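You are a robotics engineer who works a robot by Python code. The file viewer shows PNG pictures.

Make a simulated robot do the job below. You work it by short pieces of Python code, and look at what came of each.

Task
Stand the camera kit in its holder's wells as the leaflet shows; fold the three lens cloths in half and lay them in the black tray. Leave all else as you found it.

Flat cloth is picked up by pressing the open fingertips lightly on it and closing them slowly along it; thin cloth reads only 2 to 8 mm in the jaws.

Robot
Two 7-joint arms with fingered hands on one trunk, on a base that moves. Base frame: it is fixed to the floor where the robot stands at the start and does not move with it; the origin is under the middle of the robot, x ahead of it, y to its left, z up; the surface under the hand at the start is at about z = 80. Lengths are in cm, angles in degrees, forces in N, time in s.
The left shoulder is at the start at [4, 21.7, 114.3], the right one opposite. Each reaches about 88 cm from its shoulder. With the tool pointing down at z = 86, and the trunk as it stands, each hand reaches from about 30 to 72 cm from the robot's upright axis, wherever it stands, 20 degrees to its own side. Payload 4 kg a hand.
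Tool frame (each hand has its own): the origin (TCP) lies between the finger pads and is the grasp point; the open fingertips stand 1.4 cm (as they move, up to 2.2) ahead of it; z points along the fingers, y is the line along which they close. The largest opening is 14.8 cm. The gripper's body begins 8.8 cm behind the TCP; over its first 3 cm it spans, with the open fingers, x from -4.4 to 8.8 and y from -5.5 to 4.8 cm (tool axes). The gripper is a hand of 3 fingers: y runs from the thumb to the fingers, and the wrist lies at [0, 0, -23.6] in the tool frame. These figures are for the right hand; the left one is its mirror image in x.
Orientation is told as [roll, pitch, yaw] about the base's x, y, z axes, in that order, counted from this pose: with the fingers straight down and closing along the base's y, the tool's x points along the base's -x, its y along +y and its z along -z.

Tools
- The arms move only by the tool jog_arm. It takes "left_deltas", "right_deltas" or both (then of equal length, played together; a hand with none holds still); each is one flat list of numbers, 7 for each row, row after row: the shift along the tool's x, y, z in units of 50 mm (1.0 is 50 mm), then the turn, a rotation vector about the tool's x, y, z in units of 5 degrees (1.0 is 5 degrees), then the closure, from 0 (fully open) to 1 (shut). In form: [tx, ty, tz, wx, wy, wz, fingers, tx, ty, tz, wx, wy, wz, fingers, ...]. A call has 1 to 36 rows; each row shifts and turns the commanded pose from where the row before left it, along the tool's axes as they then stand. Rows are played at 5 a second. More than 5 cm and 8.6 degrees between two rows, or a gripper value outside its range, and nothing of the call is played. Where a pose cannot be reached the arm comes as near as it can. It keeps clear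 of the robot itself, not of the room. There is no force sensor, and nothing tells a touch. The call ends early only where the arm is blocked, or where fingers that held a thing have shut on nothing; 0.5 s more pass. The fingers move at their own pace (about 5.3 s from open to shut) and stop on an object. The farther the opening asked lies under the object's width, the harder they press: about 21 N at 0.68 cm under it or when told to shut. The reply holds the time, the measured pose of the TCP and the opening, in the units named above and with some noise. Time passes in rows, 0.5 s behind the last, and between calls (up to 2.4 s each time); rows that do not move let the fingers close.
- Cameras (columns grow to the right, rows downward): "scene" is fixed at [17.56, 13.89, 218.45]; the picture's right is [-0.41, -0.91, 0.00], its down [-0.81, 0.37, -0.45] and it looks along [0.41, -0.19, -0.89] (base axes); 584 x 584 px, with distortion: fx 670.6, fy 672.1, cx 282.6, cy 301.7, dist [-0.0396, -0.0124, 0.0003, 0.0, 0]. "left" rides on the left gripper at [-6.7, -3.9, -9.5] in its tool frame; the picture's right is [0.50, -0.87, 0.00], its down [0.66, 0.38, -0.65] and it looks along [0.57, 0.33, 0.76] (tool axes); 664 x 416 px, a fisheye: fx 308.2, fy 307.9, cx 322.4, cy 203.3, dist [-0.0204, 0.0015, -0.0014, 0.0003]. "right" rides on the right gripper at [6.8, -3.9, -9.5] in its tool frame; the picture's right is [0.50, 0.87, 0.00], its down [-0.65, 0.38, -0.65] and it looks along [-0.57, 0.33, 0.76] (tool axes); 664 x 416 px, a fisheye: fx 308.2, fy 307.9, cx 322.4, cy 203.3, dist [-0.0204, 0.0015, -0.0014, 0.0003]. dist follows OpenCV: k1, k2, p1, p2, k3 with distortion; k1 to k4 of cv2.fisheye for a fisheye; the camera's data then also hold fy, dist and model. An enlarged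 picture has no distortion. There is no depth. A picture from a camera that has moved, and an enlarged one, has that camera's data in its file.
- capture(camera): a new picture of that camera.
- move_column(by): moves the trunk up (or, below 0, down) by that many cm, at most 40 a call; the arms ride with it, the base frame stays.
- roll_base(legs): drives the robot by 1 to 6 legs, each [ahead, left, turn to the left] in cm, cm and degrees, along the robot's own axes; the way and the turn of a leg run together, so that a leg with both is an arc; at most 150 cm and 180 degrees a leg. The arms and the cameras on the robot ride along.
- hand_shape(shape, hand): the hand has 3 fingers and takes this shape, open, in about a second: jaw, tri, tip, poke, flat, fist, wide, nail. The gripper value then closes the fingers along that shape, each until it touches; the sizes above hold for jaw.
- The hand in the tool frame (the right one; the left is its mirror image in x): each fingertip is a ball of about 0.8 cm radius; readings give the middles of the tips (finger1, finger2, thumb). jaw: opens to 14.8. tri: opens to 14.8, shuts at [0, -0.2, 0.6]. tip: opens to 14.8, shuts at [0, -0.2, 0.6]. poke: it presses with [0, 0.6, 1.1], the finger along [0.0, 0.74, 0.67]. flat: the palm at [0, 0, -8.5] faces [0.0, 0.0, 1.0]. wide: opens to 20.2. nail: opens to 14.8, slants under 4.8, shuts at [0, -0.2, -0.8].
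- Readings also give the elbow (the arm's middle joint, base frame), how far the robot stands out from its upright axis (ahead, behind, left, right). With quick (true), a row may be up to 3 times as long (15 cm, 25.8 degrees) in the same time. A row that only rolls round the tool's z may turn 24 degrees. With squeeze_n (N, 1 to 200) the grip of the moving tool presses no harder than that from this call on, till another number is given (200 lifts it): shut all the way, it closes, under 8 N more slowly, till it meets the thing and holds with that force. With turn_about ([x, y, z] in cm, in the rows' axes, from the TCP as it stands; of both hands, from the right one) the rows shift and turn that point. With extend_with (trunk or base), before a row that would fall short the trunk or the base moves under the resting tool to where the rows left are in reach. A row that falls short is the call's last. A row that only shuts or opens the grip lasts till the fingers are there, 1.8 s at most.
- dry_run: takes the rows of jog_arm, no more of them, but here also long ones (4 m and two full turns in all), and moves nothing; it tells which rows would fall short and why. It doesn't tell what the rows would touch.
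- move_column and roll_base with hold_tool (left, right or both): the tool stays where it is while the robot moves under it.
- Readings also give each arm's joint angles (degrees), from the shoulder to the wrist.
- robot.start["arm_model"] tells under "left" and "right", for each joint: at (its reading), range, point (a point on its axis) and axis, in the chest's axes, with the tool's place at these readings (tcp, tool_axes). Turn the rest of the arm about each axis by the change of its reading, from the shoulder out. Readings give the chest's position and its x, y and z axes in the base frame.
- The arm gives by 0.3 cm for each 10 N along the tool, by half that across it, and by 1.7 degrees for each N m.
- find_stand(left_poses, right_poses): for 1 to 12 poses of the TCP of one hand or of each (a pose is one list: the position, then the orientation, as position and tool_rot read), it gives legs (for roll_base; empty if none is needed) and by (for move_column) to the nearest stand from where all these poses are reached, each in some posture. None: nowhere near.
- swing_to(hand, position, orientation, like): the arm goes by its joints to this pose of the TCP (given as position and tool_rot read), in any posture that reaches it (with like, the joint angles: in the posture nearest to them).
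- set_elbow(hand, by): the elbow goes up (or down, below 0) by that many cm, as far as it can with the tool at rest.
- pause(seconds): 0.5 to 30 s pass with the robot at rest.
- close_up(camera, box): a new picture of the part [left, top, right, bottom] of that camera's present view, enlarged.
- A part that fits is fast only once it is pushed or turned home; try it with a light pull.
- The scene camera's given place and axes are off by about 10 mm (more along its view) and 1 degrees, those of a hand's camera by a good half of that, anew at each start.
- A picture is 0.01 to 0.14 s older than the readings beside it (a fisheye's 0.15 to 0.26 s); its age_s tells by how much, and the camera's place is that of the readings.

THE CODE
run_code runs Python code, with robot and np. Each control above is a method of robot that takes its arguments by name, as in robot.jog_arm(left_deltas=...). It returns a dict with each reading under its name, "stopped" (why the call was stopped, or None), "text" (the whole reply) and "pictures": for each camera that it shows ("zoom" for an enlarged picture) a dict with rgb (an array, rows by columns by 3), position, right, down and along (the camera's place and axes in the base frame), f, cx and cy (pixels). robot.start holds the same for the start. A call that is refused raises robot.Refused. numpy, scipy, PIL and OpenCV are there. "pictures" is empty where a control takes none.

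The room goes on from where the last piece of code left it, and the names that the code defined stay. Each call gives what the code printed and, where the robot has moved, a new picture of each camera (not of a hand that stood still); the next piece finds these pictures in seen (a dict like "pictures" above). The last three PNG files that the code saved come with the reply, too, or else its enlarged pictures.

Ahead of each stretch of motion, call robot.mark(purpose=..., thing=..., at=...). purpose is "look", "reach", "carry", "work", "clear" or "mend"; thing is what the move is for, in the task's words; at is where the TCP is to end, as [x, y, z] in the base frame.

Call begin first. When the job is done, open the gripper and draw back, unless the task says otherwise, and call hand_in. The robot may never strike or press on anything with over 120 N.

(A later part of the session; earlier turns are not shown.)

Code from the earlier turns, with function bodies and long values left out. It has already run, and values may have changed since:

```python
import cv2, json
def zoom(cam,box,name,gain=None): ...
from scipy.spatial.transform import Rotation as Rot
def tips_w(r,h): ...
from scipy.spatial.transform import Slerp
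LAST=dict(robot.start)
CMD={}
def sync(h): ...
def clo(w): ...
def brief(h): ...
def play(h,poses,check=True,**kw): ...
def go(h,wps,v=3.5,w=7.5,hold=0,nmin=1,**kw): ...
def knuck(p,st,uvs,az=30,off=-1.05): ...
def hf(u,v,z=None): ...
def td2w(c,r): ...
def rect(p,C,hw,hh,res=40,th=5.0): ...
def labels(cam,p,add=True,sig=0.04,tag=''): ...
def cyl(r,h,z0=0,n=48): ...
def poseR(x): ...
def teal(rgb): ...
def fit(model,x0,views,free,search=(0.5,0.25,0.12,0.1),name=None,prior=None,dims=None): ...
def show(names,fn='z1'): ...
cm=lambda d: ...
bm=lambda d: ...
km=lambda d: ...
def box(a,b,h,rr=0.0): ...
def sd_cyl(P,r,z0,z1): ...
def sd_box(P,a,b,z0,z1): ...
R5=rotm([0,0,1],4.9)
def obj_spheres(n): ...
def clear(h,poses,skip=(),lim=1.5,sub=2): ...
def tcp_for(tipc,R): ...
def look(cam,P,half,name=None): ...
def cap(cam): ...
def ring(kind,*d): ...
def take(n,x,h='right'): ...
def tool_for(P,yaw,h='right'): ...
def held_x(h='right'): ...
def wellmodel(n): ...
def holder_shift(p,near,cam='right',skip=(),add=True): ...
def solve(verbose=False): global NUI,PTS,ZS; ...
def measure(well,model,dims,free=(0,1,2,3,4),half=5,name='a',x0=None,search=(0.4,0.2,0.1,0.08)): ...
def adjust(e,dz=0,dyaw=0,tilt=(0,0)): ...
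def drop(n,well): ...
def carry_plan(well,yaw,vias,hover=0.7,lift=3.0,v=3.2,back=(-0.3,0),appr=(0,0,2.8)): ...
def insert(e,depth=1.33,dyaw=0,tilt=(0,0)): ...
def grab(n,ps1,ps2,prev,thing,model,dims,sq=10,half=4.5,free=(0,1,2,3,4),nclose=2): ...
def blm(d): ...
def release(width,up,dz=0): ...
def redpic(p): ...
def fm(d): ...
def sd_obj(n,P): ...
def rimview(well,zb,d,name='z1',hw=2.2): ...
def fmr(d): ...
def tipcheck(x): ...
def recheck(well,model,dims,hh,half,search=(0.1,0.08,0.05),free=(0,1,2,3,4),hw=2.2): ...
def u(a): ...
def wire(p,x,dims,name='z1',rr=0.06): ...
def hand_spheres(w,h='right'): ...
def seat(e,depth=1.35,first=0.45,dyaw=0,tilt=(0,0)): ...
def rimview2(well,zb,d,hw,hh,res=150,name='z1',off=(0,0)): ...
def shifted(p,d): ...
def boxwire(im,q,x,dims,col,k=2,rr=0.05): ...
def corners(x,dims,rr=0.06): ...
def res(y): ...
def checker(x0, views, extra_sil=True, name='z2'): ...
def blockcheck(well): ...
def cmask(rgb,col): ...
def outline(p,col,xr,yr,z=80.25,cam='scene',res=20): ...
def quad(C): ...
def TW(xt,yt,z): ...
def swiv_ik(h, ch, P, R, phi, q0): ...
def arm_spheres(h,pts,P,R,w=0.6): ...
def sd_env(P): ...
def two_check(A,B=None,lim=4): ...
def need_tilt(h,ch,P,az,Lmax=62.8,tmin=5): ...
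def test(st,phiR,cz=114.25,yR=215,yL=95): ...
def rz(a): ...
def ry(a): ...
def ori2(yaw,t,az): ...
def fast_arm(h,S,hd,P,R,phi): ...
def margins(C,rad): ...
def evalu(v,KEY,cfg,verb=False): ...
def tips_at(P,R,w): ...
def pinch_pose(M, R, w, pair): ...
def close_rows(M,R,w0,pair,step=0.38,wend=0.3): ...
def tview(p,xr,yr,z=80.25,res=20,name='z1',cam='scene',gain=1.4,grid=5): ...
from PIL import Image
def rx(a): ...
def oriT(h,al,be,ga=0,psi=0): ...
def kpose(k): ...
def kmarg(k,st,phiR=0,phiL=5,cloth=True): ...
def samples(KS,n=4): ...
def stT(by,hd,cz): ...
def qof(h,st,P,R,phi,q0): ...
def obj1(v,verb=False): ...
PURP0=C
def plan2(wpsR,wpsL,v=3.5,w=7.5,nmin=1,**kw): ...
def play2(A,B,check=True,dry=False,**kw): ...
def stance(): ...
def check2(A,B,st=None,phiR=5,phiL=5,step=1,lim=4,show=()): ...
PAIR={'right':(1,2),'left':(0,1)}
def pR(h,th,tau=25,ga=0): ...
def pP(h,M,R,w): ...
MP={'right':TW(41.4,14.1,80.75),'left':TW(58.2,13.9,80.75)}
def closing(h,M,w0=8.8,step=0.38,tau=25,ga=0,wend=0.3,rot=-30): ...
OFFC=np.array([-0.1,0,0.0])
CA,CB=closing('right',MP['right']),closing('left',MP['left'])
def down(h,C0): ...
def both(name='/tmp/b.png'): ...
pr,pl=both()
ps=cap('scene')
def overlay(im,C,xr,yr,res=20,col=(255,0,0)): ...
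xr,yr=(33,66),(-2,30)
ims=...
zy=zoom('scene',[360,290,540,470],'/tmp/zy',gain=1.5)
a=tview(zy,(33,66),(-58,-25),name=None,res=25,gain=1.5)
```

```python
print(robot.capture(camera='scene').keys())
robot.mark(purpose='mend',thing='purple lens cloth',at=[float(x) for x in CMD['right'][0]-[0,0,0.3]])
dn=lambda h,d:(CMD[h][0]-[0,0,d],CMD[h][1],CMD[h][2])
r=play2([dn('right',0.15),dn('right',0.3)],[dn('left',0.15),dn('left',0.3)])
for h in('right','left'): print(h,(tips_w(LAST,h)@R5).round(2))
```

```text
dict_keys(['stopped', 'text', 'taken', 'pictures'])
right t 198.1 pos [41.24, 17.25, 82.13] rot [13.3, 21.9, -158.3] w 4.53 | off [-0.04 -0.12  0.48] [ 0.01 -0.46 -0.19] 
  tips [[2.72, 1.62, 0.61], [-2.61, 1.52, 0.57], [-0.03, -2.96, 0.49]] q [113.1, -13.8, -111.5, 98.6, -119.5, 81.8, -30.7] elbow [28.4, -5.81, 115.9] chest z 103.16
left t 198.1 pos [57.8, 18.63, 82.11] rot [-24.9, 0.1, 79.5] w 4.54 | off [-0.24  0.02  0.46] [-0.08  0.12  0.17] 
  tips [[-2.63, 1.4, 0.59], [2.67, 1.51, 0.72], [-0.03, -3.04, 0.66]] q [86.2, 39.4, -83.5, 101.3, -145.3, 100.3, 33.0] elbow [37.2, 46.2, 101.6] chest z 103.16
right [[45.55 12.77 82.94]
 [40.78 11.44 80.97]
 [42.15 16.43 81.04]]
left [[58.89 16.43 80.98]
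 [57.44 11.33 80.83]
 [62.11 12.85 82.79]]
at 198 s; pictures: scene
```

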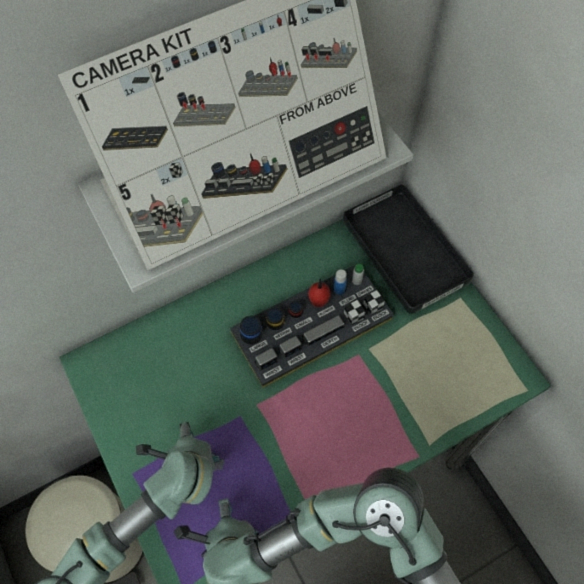

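```python
sh=lambda ps,d:[(P+np.array(d),R,c) for P,R,c in ps]
robot.mark(purpose='work',thing='purple lens cloth',at=[float(x) for x in CA[-1][0]])
A=sh(CA[12:17],[0,0,-0.3]); B=sh(CB[12:17],[0,0,-0.3])
r=play2(A+[A[-1]],B+[B[-1]])
for h in('right','left'): print(h,(tips_w(LAST,h)@R5).round(2))
pr,pl=both(); ps=cap('scene')
ims=[overlay(tview(p,xr,yr,cam=c,name=None,gain=g),PURP0,xr,yr) for p,c,g in ((ps,'scene',1.4),(pr,'right',1.2),(pl,'left',1.1))]
Image.fromarray(np.hstack(ims)).save('/tmp/z1.png')
```

```text
STOPPED stopped in row 6 (right hand): the held thing left the tool; the commanded pose is now the measured one
time: 200.8
left_position: [57.53, 18.52, 82.07]
left_tool_rot: [-25.5, 0.1, 72.5]
left_width: 2.8
left_shape: jaw
left_fingertips: [[-2.01, 1.21, 0.58], [1.94, 1.28, 0.53], [-0.03, -2.14, 0.56]]
left_joint angles: [85.6, 41.2, -82.7, 102.8, -142.9, 96.7, 27.6]
left_elbow: [36.8, 47.3, 101.3]
right_position: [40.6, 17.56, 82.05]
right_tool_rot: [12.2, 21.7, -165.2]
right_width: 2.34
right_shape: jaw
right_fingertips: [[1.9, 1.11, 0.62], [-1.83, 1.13, 0.58], [-0.02, -2.0, 0.69]]
right_joint angles: [113.1, -15.2, -110.9, 97.4, -118.6, 84.5, -25.8]
right_elbow: [28.3, -4.9, 115.7]
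left joints allow a turn about the tool's z of: [230.0, -160.0]
right joints allow a turn about the tool's z of: [230.0, -140.0]
trunk travel left (down, up): [-20.2, 30.4]
robot x, y, heading: [-4.92, 11.48, -12.1]
stands out: [64.0, 28.0, 50.0, 28.0]
chest position: [-4.7, 11.95, 103.14]
chest axes: [[0.9772, -0.2122, -0.0036], [0.2122, 0.9772, -0.0011], [0.0037, 0.0003, 1.0]]
stopped in row 6 (right hand): the held thing left the tool; the commanded pose is now the measured one
right t 200.8 pos [40.6, 17.56, 82.05] rot [12.2, 21.7, -165.2] w 2.34 | off [-0.23  0.2   0.6 ] [ 0.89 -0.    0.44] 
  tips [[1.9, 1.11, 0.62], [-1.83, 1.13, 0.58], [-0.02, -2.0, 0.69]] q [113.1, -15.2, -110.9, 97.4, -118.6, 84.5, -25.8] elbow [28.3, -4.9, 115.7] chest z 103.14
left t 200.8 pos [57.53, 18.52, 82.07] rot [-25.5, 0.1, 72.5] w 2.8 | off [-0.06 -0.08  0.62] [-0.25 -0.45  0.3 ] 
  tips [[-2.01, 1.21, 0.58], [1.94, 1.28, 0.53], [-0.03, -2.14, 0.56]] q [85.6, 41.2, -82.7, 102.8, -142.9, 96.7, 27.6] elbow [36.8, 47.3, 101.3] chest z 103.14
right [[44.03 13.16 82.41]
 [40.61 12.55 81.07]
 [42.02 15.88 81.02]]
left [[58.89 15.72 81.02]
 [57.3  12.1  81.04]
 [60.92 12.74 82.49]]
at 201 s; pictures: scene, right, left, b.png, z1.png
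```

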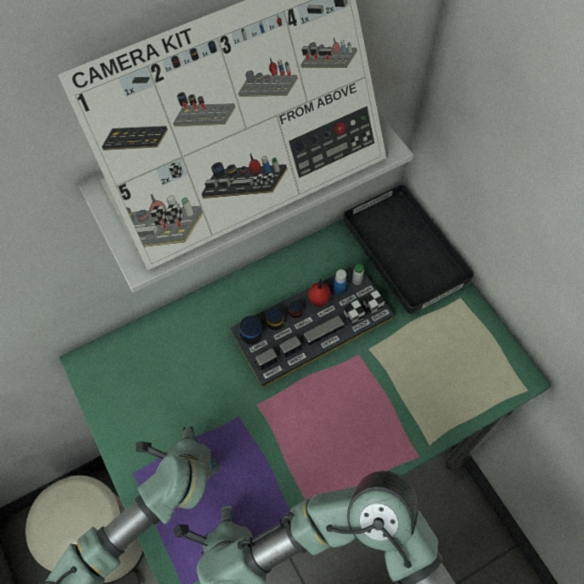

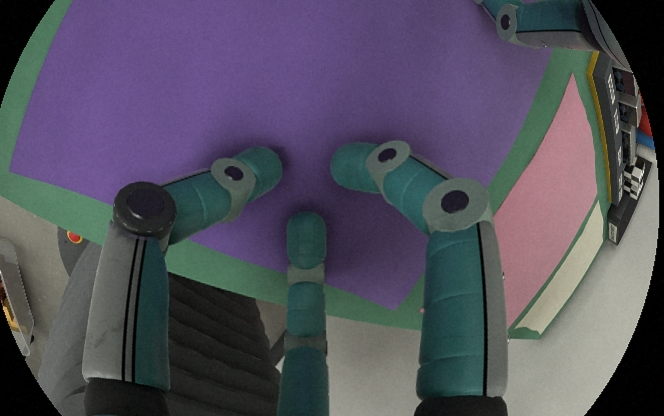

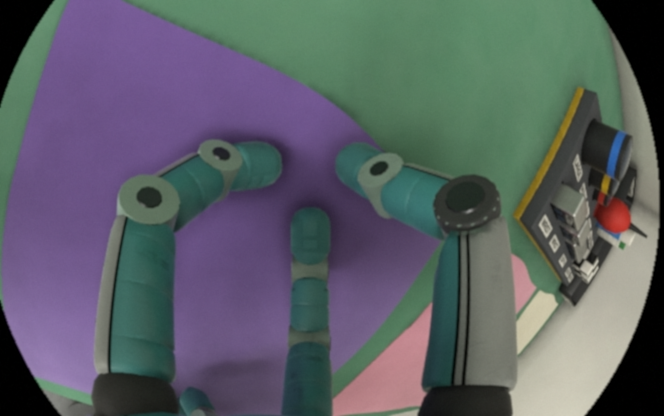

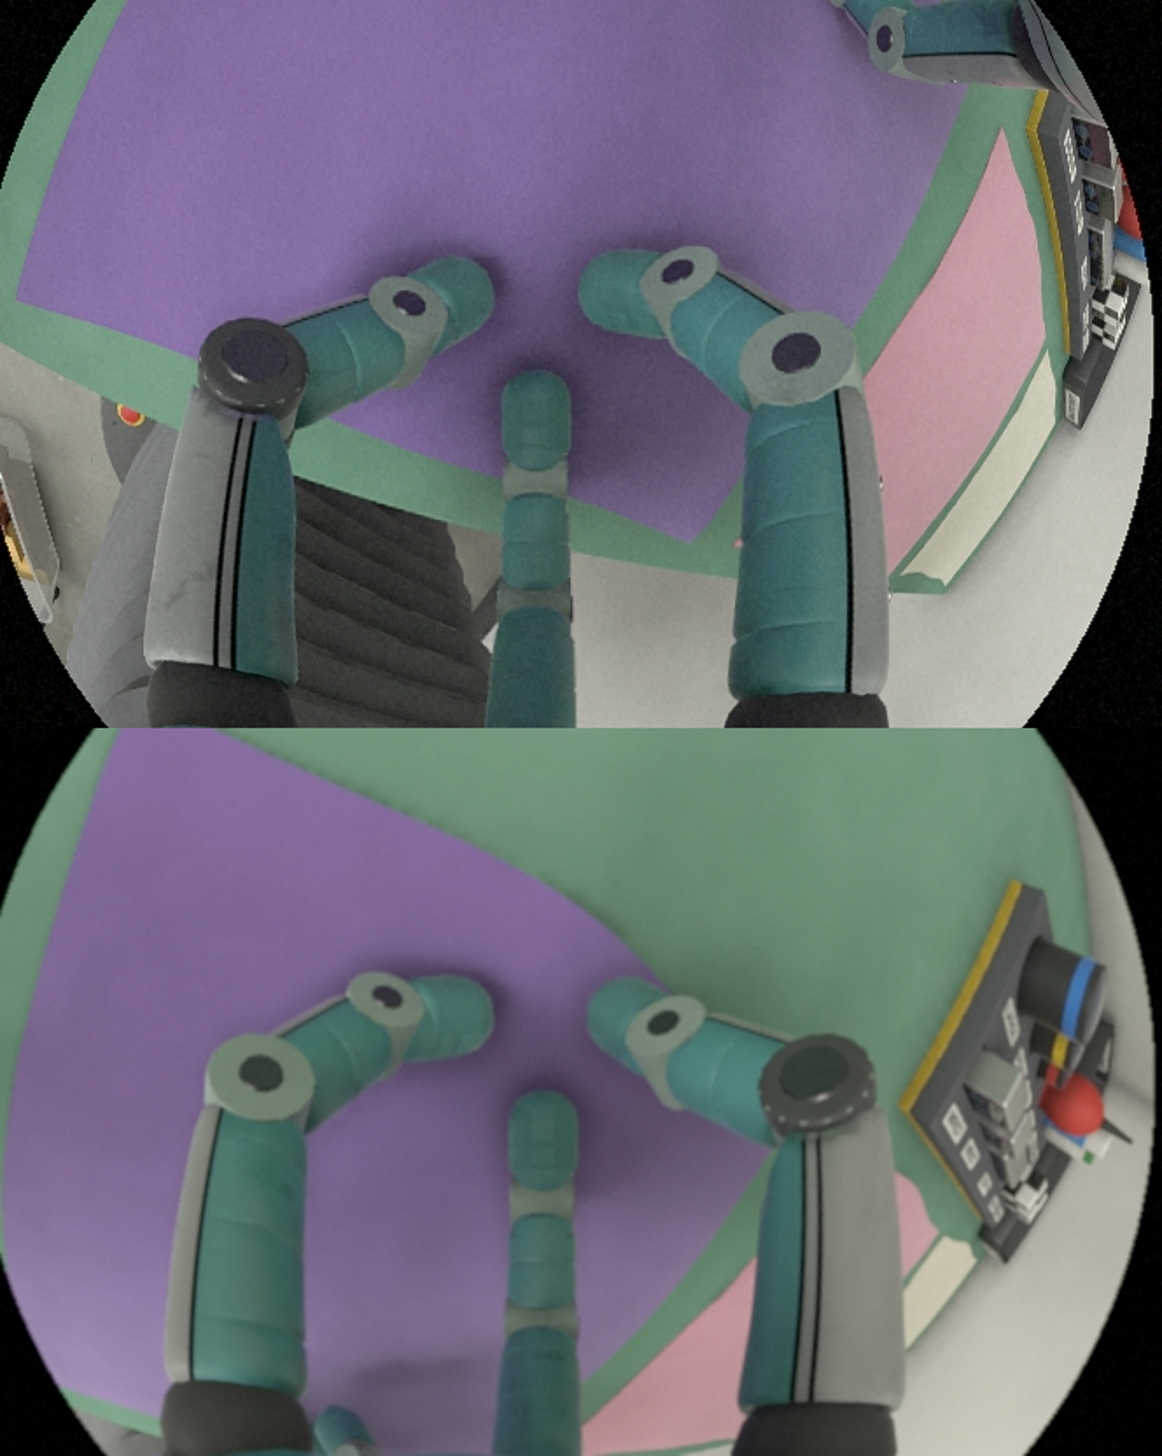

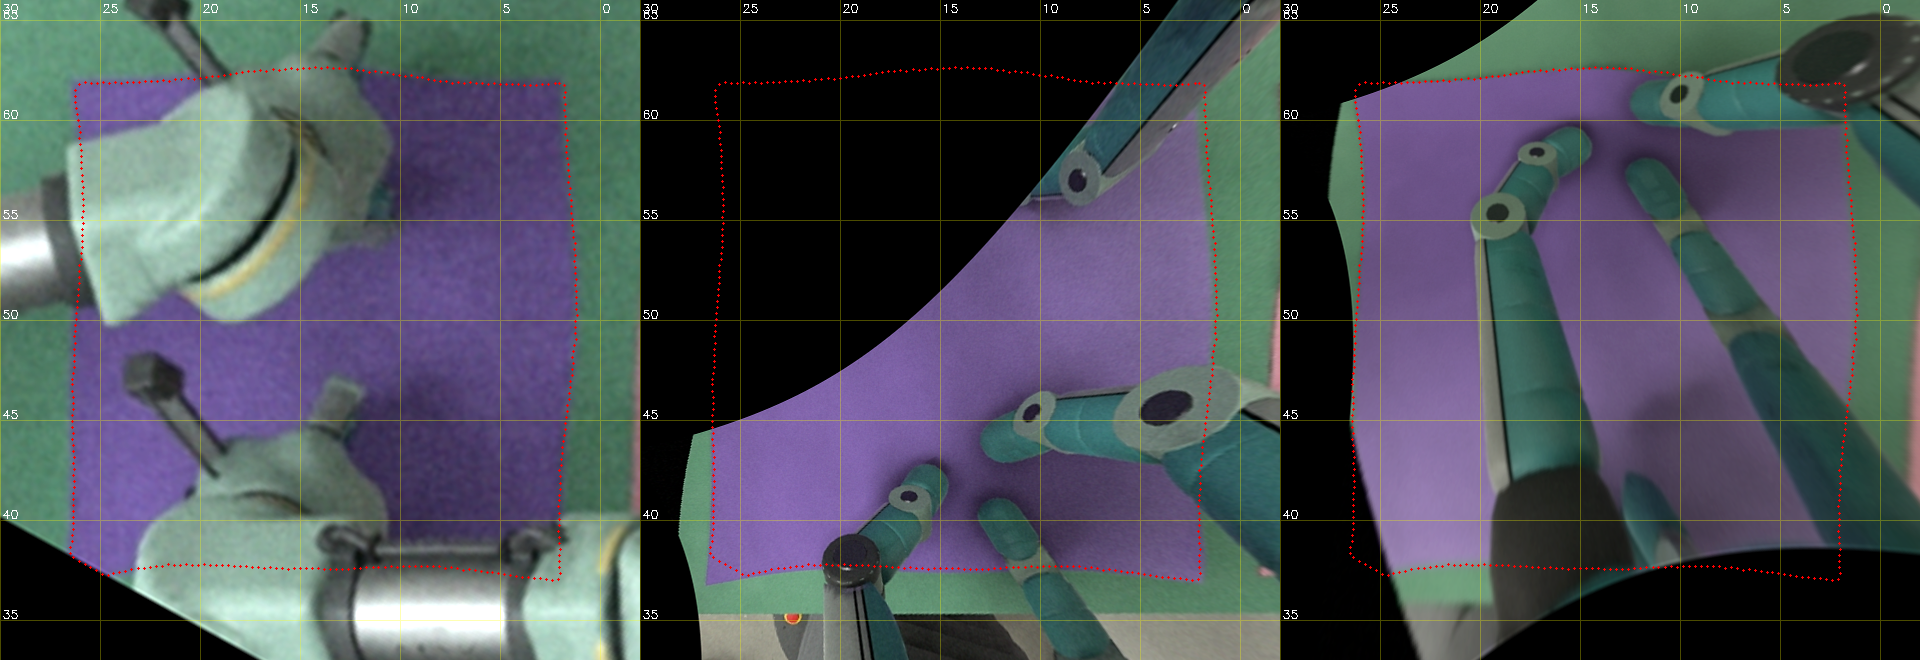

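```python
def purple_zoom():
    z=robot.close_up(camera='scene',box=[120,400,304,584])['pictures']['zoom']; return z
Z0=purple_zoom()
sync('right'); sync('left'); CMD['right'][2]=clo(2.6); CMD['left'][2]=clo(2.6)
dv=-R5[:,0]
def drag(h,d,dz,n): 
    P,R,c=CMD[h]; return [(P+[0,0,-dz],R,c)]+[(P+[0,0,-dz]+d*t,R,c) for t in np.arange(1,n+1)/n]
robot.mark(purpose='mend',thing='purple lens cloth',at=[float(x) for x in CMD['right'][0]+1.5*dv])
r=play2(drag('right',1.5*dv,0.12,5),drag('left',1.5*dv,0.12,5))
for h in('right','left'): print(h,(tips_w(LAST,h)@R5).round(2))
pr,pl=cap('right'),cap('left'); Z1=purple_zoom()
ims=[overlay(tview(p,xr,yr,cam=c,name=None,gain=g),PURP0,xr,yr) for p,c,g in ((Z1,'scene',1.4),(pr,'right',1.2),(pl,'left',1.1))]
Image.fromarray(np.hstack(ims)).save('/tmp/z1.png')
```

```text
right t 202.7 pos [39.31, 17.64, 82.0] rot [12.3, 22.1, -165.3] w 2.8 | off [0.2  0.21 0.07] [ 0.01 -0.41 -0.14] 
  tips [[1.9, 1.11, 0.62], [-1.84, 1.05, 0.64], [-0.05, -2.19, 0.61]] q [113.7, -15.4, -110.5, 100.4, -119.5, 85.2, -22.6] elbow [28.1, -4.7, 116.1] chest z 103.16
left t 202.7 pos [56.15, 18.56, 81.95] rot [-25.6, 0.1, 72.5] w 2.56 | off [0.11 0.17 0.  ] [-0.03 -0.1   0.  ] 
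  tips [[-1.84, 0.94, 0.58], [1.73, 1.01, 0.65], [-0.03, -2.14, 0.56]] q [85.5, 42.0, -83.0, 106.5, -144.1, 97.8, 29.8] elbow [36.5, 47.8, 101.3] chest z 103.16
right [[42.75 13.34 82.37]
 [39.34 12.81 80.94]
 [40.68 16.26 81.  ]]
left [[57.68 15.62 81.02]
 [56.29 12.33 80.93]
 [59.55 12.9  82.37]]
at 203 s; pictures: scene, right, left, z1.png
```

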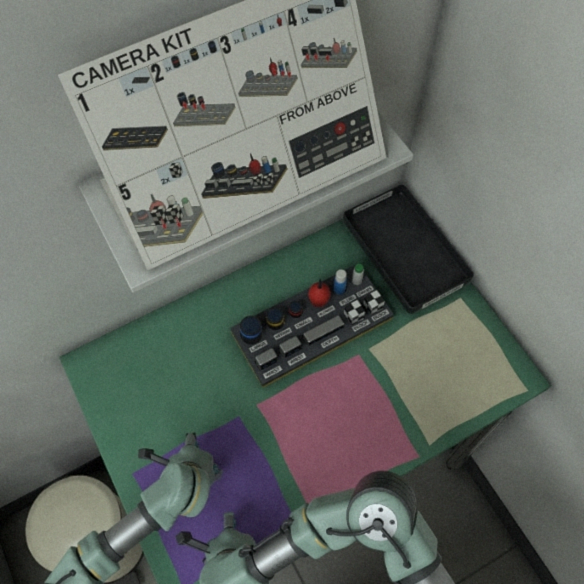

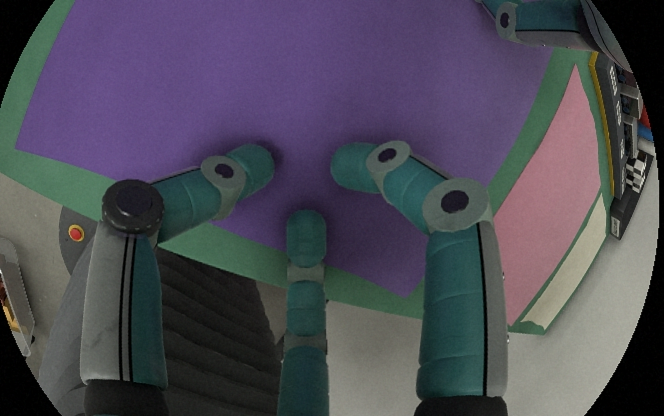

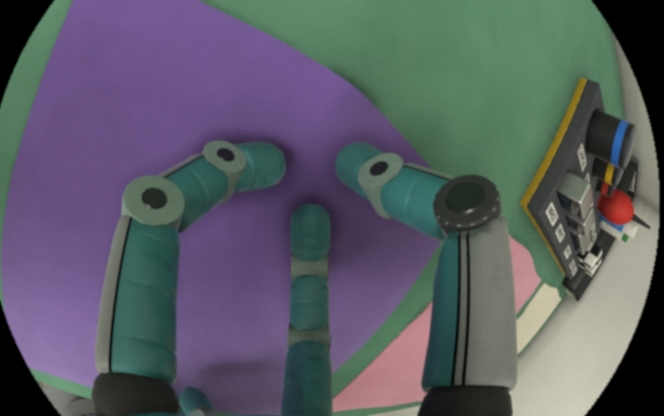

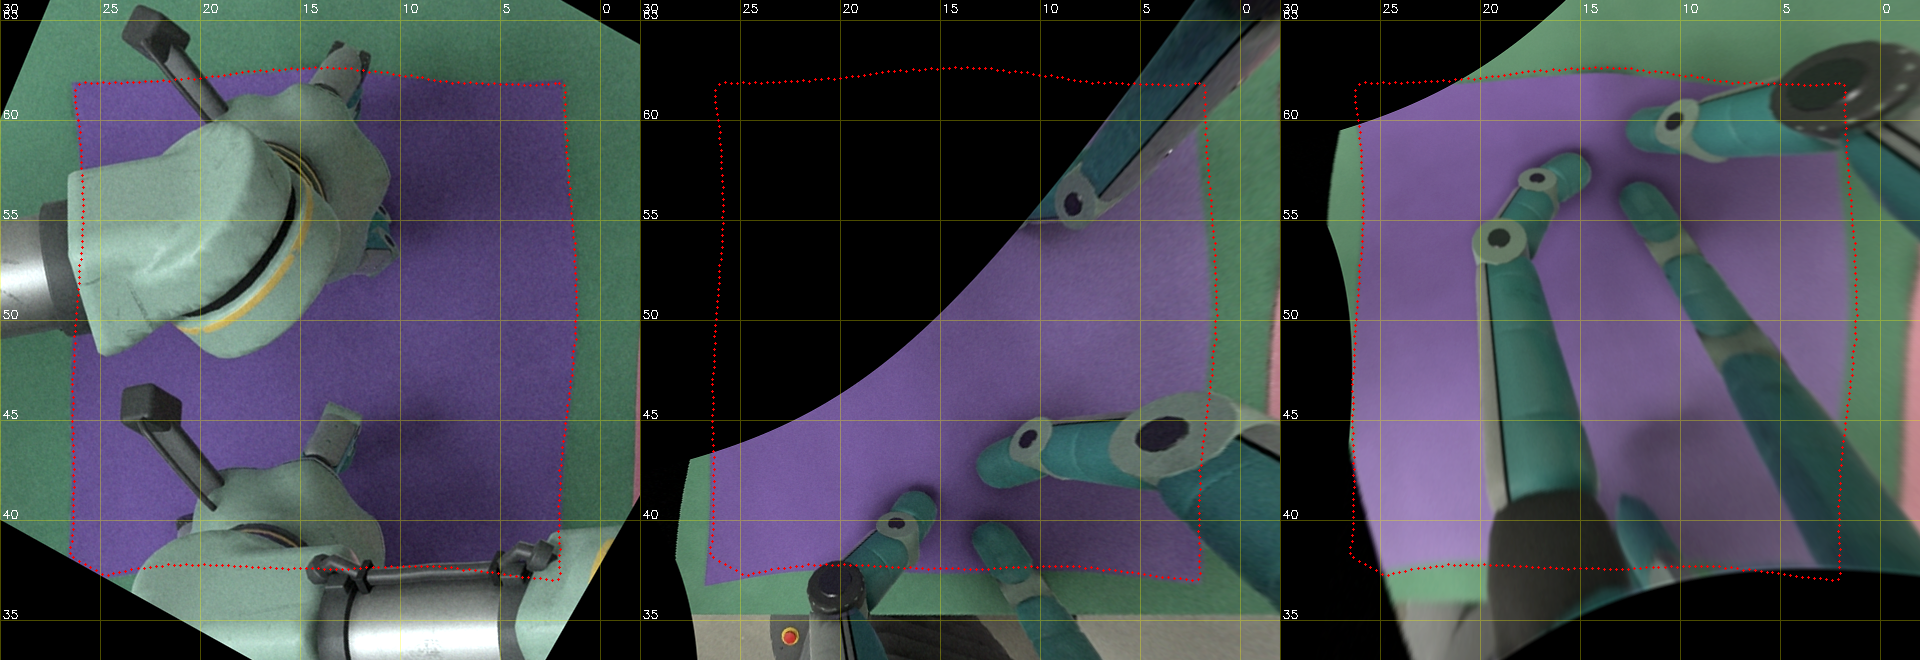

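```python
def pair_pose(h,M,w,th,tau,ga=0):
    R=pR(h,th,tau,ga); return (pP(h,M,R,w)-OFFC,R,clo(w))
MP={'right':TW(41.4,14.1,80.85),'left':TW(58.2,14.0,80.85)}
def regrip(h,w1,tau1,n=22,up=1.3):
    P0,Ra,c0=CMD[h]; w0=14.8*(1-c0); M0=tips_at(P0,Ra,w0)[list(PAIR[h])].mean(0); R1=pR(h,0,tau1); sl=Slerp([0,1],Rot.from_matrix(np.array([Ra,R1]))); ps=[]
    for i in range(1,n+1):
        t=i/n; s=t*t*(3-2*t); w=w0+(w1-w0)*t; R=sl(s).as_matrix(); M=M0*(1-s)+MP[h]*s+[0,0,up*min(1,i/2)]
        ps.append((pP(h,M,R,w)-OFFC*s,R,clo(w)))
    for dz in (0.7,0.25,0,0): ps.append((pP(h,MP[h]+[0,0,dz],R1,w1)-OFFC,R1,clo(w1)))
    return ps
A,B=regrip('right',14.8,4),regrip('left',14.8,4); check2(A,B,step=2,phiR=30)
robot.mark(purpose='mend',thing='purple lens cloth',at=[float(x) for x in A[-1][0]])
r=play2(A,B)
for h in('right','left'): print(h,(tips_w(LAST,h)@R5).round(2))
def views(C=PURP0,xr=(33,66),yr=(-2,30),box=[120,400,304,584]):
    global pr,pl,Z1
    pr,pl=cap('right'),cap('left'); Z1=robot.close_up(camera='scene',box=box)['pictures']['zoom']
    ims=[overlay(tview(p,xr,yr,cam=c,name=None,gain=g),C,xr,yr) for p,c,g in ((Z1,'scene',1.4),(pr,'right',1.2),(pl,'left',1.1))]
    Image.fromarray(np.hstack(ims)).save('/tmp/z1.png')
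views()
```

```text
rows 26 {'arms': (1.7, 'wrist', 'fore', 22)} [(8, 0, array([ 111.,  -15., -107.,   99., -123.,   90.,  -26.])), (30, 0, array([  95.,   42.,  -97.,  106., -134.,   87.,   37.]))]
right t 208.3 pos [44.25, 17.98, 81.7] rot [2.2, 3.4, -145.0] w 14.78 | off [ 0.07  0.04 -0.03] [-0.2  -0.06 -0.07] 
  tips [[7.06, 4.13, 0.64], [-7.13, 4.04, 0.61], [0.01, -8.21, 0.61]] q [106.2, -13.4, -108.6, 73.2, -96.9, 86.0, -80.1] elbow [29.6, -6.3, 112.0] chest z 103.16
left t 208.3 pos [60.96, 19.4, 81.74] rot [-3.9, -0.1, 94.9] w 14.75 | off [0.04 0.13 0.01] [ 0.09  0.11 -0.1 ] 
  tips [[-7.14, 4.08, 0.64], [7.04, 4.1, 0.58], [0.0, -8.23, 0.7]] q [90.8, 27.8, -86.6, 67.5, -130.8, 111.7, 20.3] elbow [39.4, 39.1, 103.9] chest z 103.16
right [[53.83 14.09 81.64]
 [41.53  7.07 80.82]
 [41.58 21.24 80.78]]
left [[58.37 21.26 80.84]
 [58.34  7.08 80.87]
 [70.65 14.12 81.6 ]]
at 208 s; pictures: scene, right, left, z1.png
```

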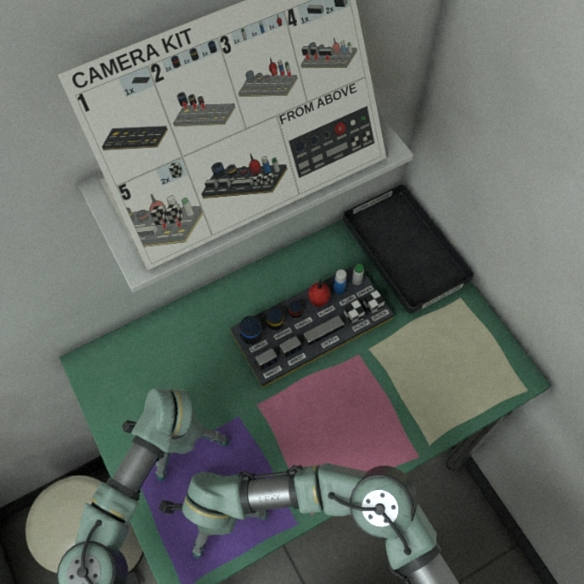

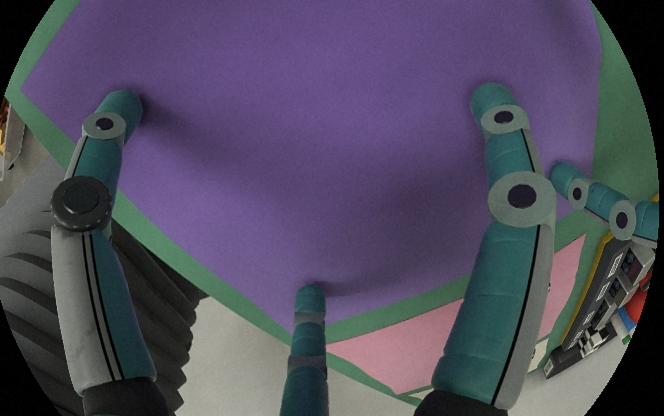

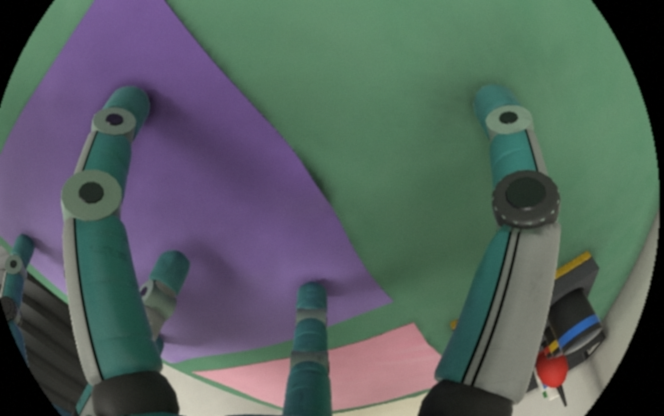

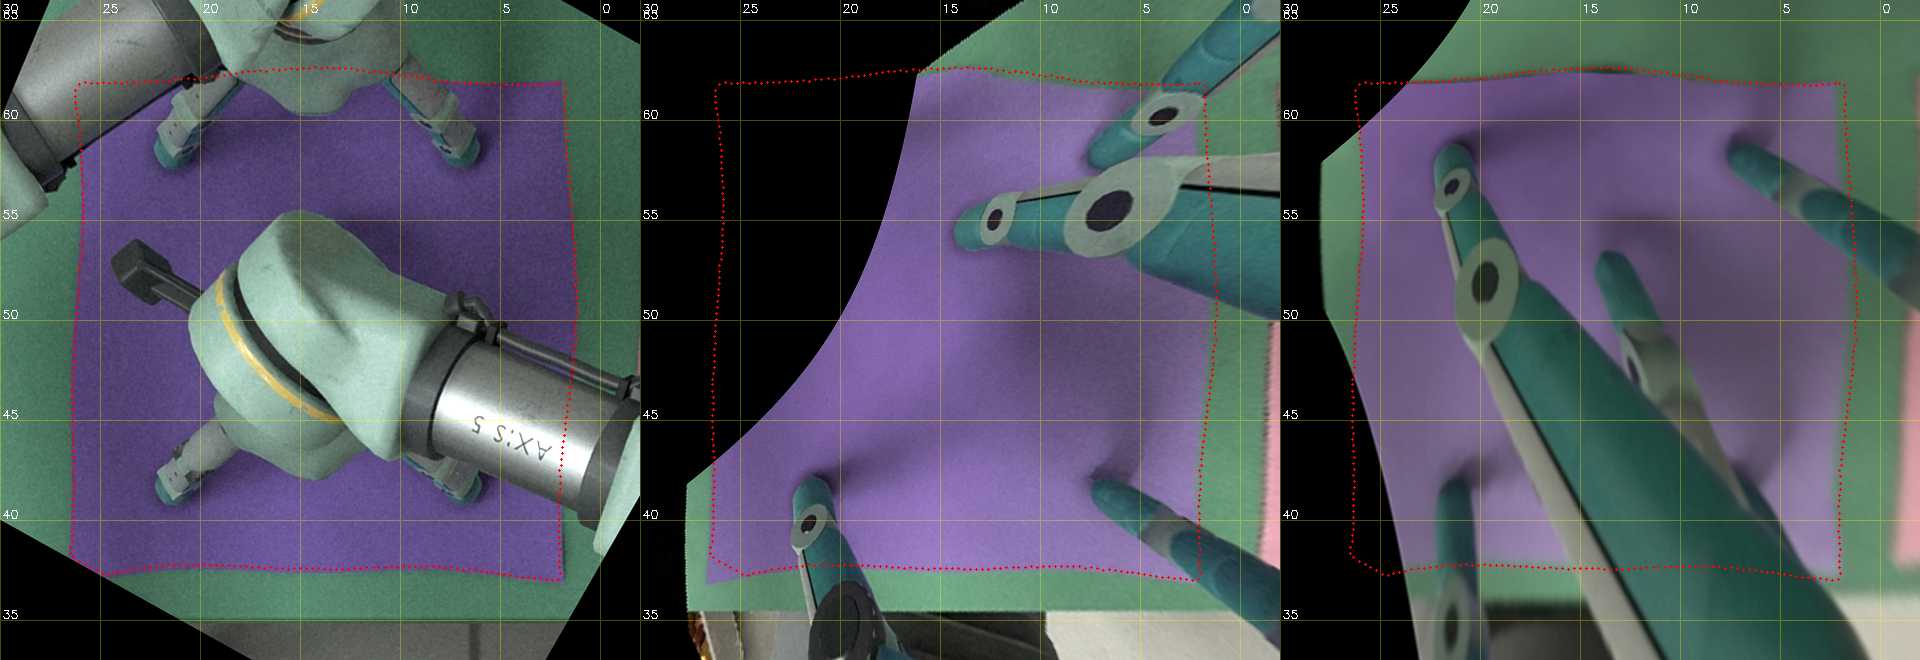

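```python
MP={'right':TW(41.5,14.1,80.65),'left':TW(58.3,14.1,80.65)}
OFFC=np.array([0.,0,0])
def stroke(h,w0,w1,tau=4,th0=0,th1=0,step=0.34):
    n=int(round((w0-w1)/step)); return [pair_pose(h,MP[h],w0+(w1-w0)*t,th0+(th1-th0)*t,tau) for t in np.arange(1,n+1)/n]
A=[pair_pose('right',MP['right'],14.8,0,4)]*2+stroke('right',14.8,10.8); B=[pair_pose('left',MP['left'],14.8,0,4)]*2+stroke('left',14.8,10.8)
robot.mark(purpose='work',thing='purple lens cloth',at=[float(x) for x in A[-1][0]])
r=play2(A,B)
for h in('right','left'): print(h,(tips_w(LAST,h)@R5).round(2))
views()
```

```text
STOPPED stopped in row 14 (right hand): the held thing left the tool; the commanded pose is now the measured one
time: 219.2
left_position: [59.97, 19.38, 81.75]
left_tool_rot: [-3.3, 0.0, 95.1]
left_width: 10.85
left_shape: jaw
left_fingertips: [[-5.14, 3.11, 0.6], [5.39, 3.17, 0.64], [0.02, -6.21, 0.67]]
left_joint angles: [90.8, 28.8, -86.5, 70.3, -130.5, 112.4, 21.9]
left_elbow: [39.3, 39.8, 103.8]
right_position: [43.36, 17.99, 81.65]
right_tool_rot: [2.2, 3.2, -145.0]
right_width: 11.38
right_shape: jaw
right_fingertips: [[5.29, 3.12, 0.54], [-6.65, 3.8, 0.39], [-0.02, -6.37, 0.59]]
right_joint angles: [106.5, -12.9, -108.4, 75.5, -97.1, 85.7, -78.2]
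right_elbow: [29.6, -6.5, 112.2]
left joints allow a turn about the tool's z of: [200.0, -160.0]
right joints allow a turn about the tool's z of: [280.0, -90.0]
trunk travel left (down, up): [-20.2, 30.4]
robot x, y, heading: [-4.92, 11.49, -12.0]
stands out: [70.0, 28.0, 44.0, 28.0]
chest position: [-4.57, 11.96, 103.15]
chest axes: [[0.9773, -0.212, -0.0049], [0.212, 0.9773, -0.0014], [0.005, 0.0004, 1.0]]
stopped in row 14 (right hand): the held thing left the tool; the commanded pose is now the measured one
right t 219.2 pos [43.36, 17.99, 81.65] rot [2.2, 3.2, -145.0] w 11.38 | off [0.18 0.13 0.19] [-0.31  0.1  -0.07] 
  tips [[5.29, 3.12, 0.54], [-6.65, 3.8, 0.39], [-0.02, -6.37, 0.59]] q [106.5, -12.9, -108.4, 75.5, -97.1, 85.7, -78.2] elbow [29.6, -6.5, 112.2] chest z 103.15
left t 219.2 pos [59.97, 19.38, 81.75] rot [-3.3, 0.0, 95.1] w 10.85 | off [0.05 0.09 0.29] [-0.06  0.7   0.1 ] 
  tips [[-5.14, 3.11, 0.6], [5.39, 3.17, 0.64], [0.02, -6.21, 0.67]] q [90.8, 28.8, -86.5, 70.3, -130.5, 112.4, 21.9] elbow [39.3, 39.8, 103.8] chest z 103.15
right [[50.9  14.17 81.53]
 [40.92  7.6  81.04]
 [41.58 19.72 80.82]]
left [[58.32 19.32 80.97]
 [58.3   8.79 80.93]
 [67.64 14.19 81.44]]
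at 219 s; pictures: scene, right, left, z1.png
```

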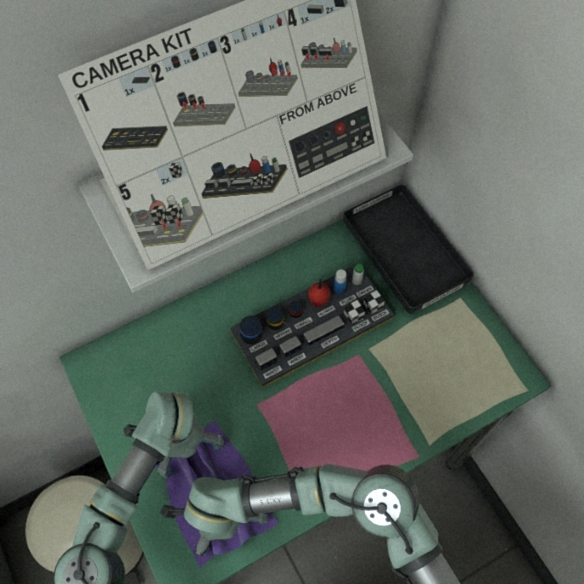

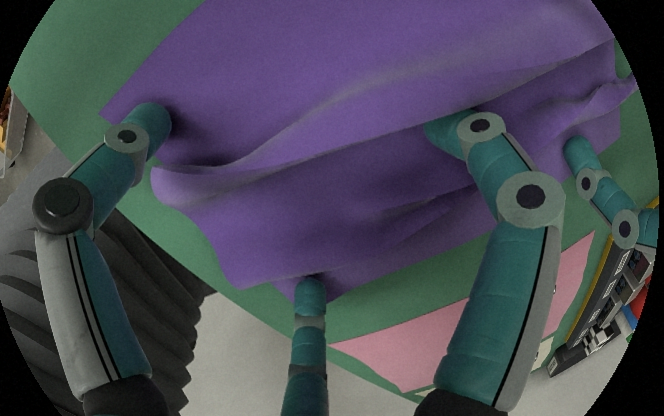

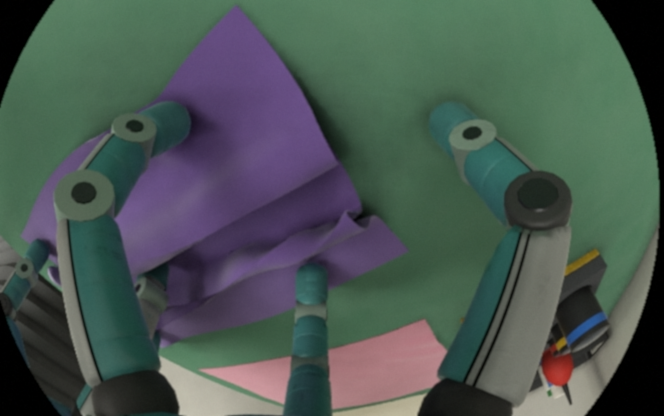

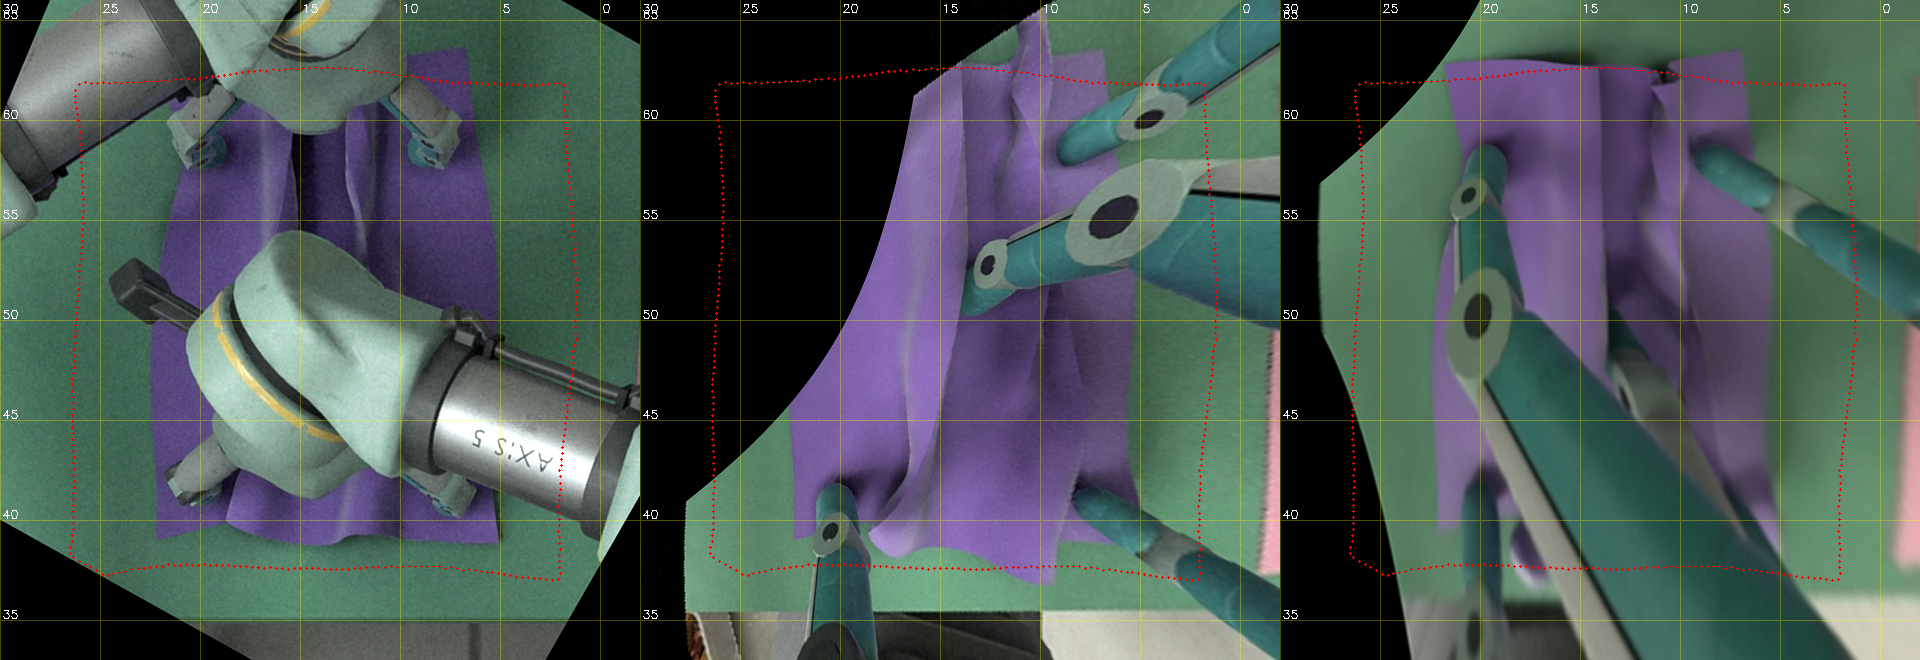

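```python
sync('right'); sync('left'); CMD['right'][2]=clo(10.8); CMD['left'][2]=clo(10.8)
MP={'right':TW(41.6,14.2,80.72),'left':TW(58.3,14.1,80.72)}
A=stroke('right',10.8,14.8,step=0.5); B=stroke('left',10.8,14.8,step=0.5)
robot.mark(purpose='mend',thing='purple lens cloth',at=[float(x) for x in A[-1][0]])
r=play2(A,B)
for h in('right','left'): print(h,(tips_w(LAST,h)@R5).round(2))
views()
```

```text
Traceback (most recent call last):
  File "code131", line 4, in <module>
    robot.mark(purpose='mend',thing='purple lens cloth',at=[float(x) for x in A[-1][0]])
                                                                              ~^^^^
IndexError: list index out of range
at 219 s; pictures: none, as the robot has not moved
```

```python
def stroke(h,w0,w1,tau=4,th0=0,th1=0,step=0.34):
    n=int(round(abs(w0-w1)/step)); return [pair_pose(h,MP[h],w0+(w1-w0)*t,th0+(th1-th0)*t,tau) for t in np.arange(1,n+1)/n]
A=stroke('right',10.8,14.8,step=0.5); B=stroke('left',10.8,14.8,step=0.5)
robot.mark(purpose='mend',thing='purple lens cloth',at=[float(x) for x in A[-1][0]])
r=play2(A,B)
for h in('right','left'): print(h,(tips_w(LAST,h)@R5).round(2))
views()
```

```text
right t 221.6 pos [44.2, 18.11, 81.67] rot [1.8, 3.5, -144.9] w 14.78 | off [-0.07  0.06  0.07] [0.19 0.09 0.05] 
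  tips [[7.1, 4.12, 0.6], [-7.26, 4.19, 0.53], [0.07, -8.31, 0.58]] q [106.0, -13.4, -108.5, 73.1, -96.7, 85.8, -80.2] elbow [29.6, -6.3, 111.9] chest z 103.15
left t 221.6 pos [60.89, 19.31, 81.67] rot [-4.1, 0.0, 94.9] w 14.8 | off [-0.03 -0.07  0.07] [ 0.01 -0.1  -0.1 ] 
  tips [[-7.24, 4.3, 0.49], [7.34, 4.16, 0.56], [0.06, -8.17, 0.57]] q [90.7, 28.0, -86.6, 68.0, -130.7, 111.3, 20.8] elbow [39.4, 39.2, 103.8] chest z 103.15
right [[53.82 14.27 81.63]
 [41.46  7.   80.83]
 [41.52 21.49 80.84]]
left [[58.06 21.28 80.87]
 [58.21  6.7  80.81]
 [70.51 13.98 81.69]]
at 222 s; pictures: scene, right, left, z1.png
```

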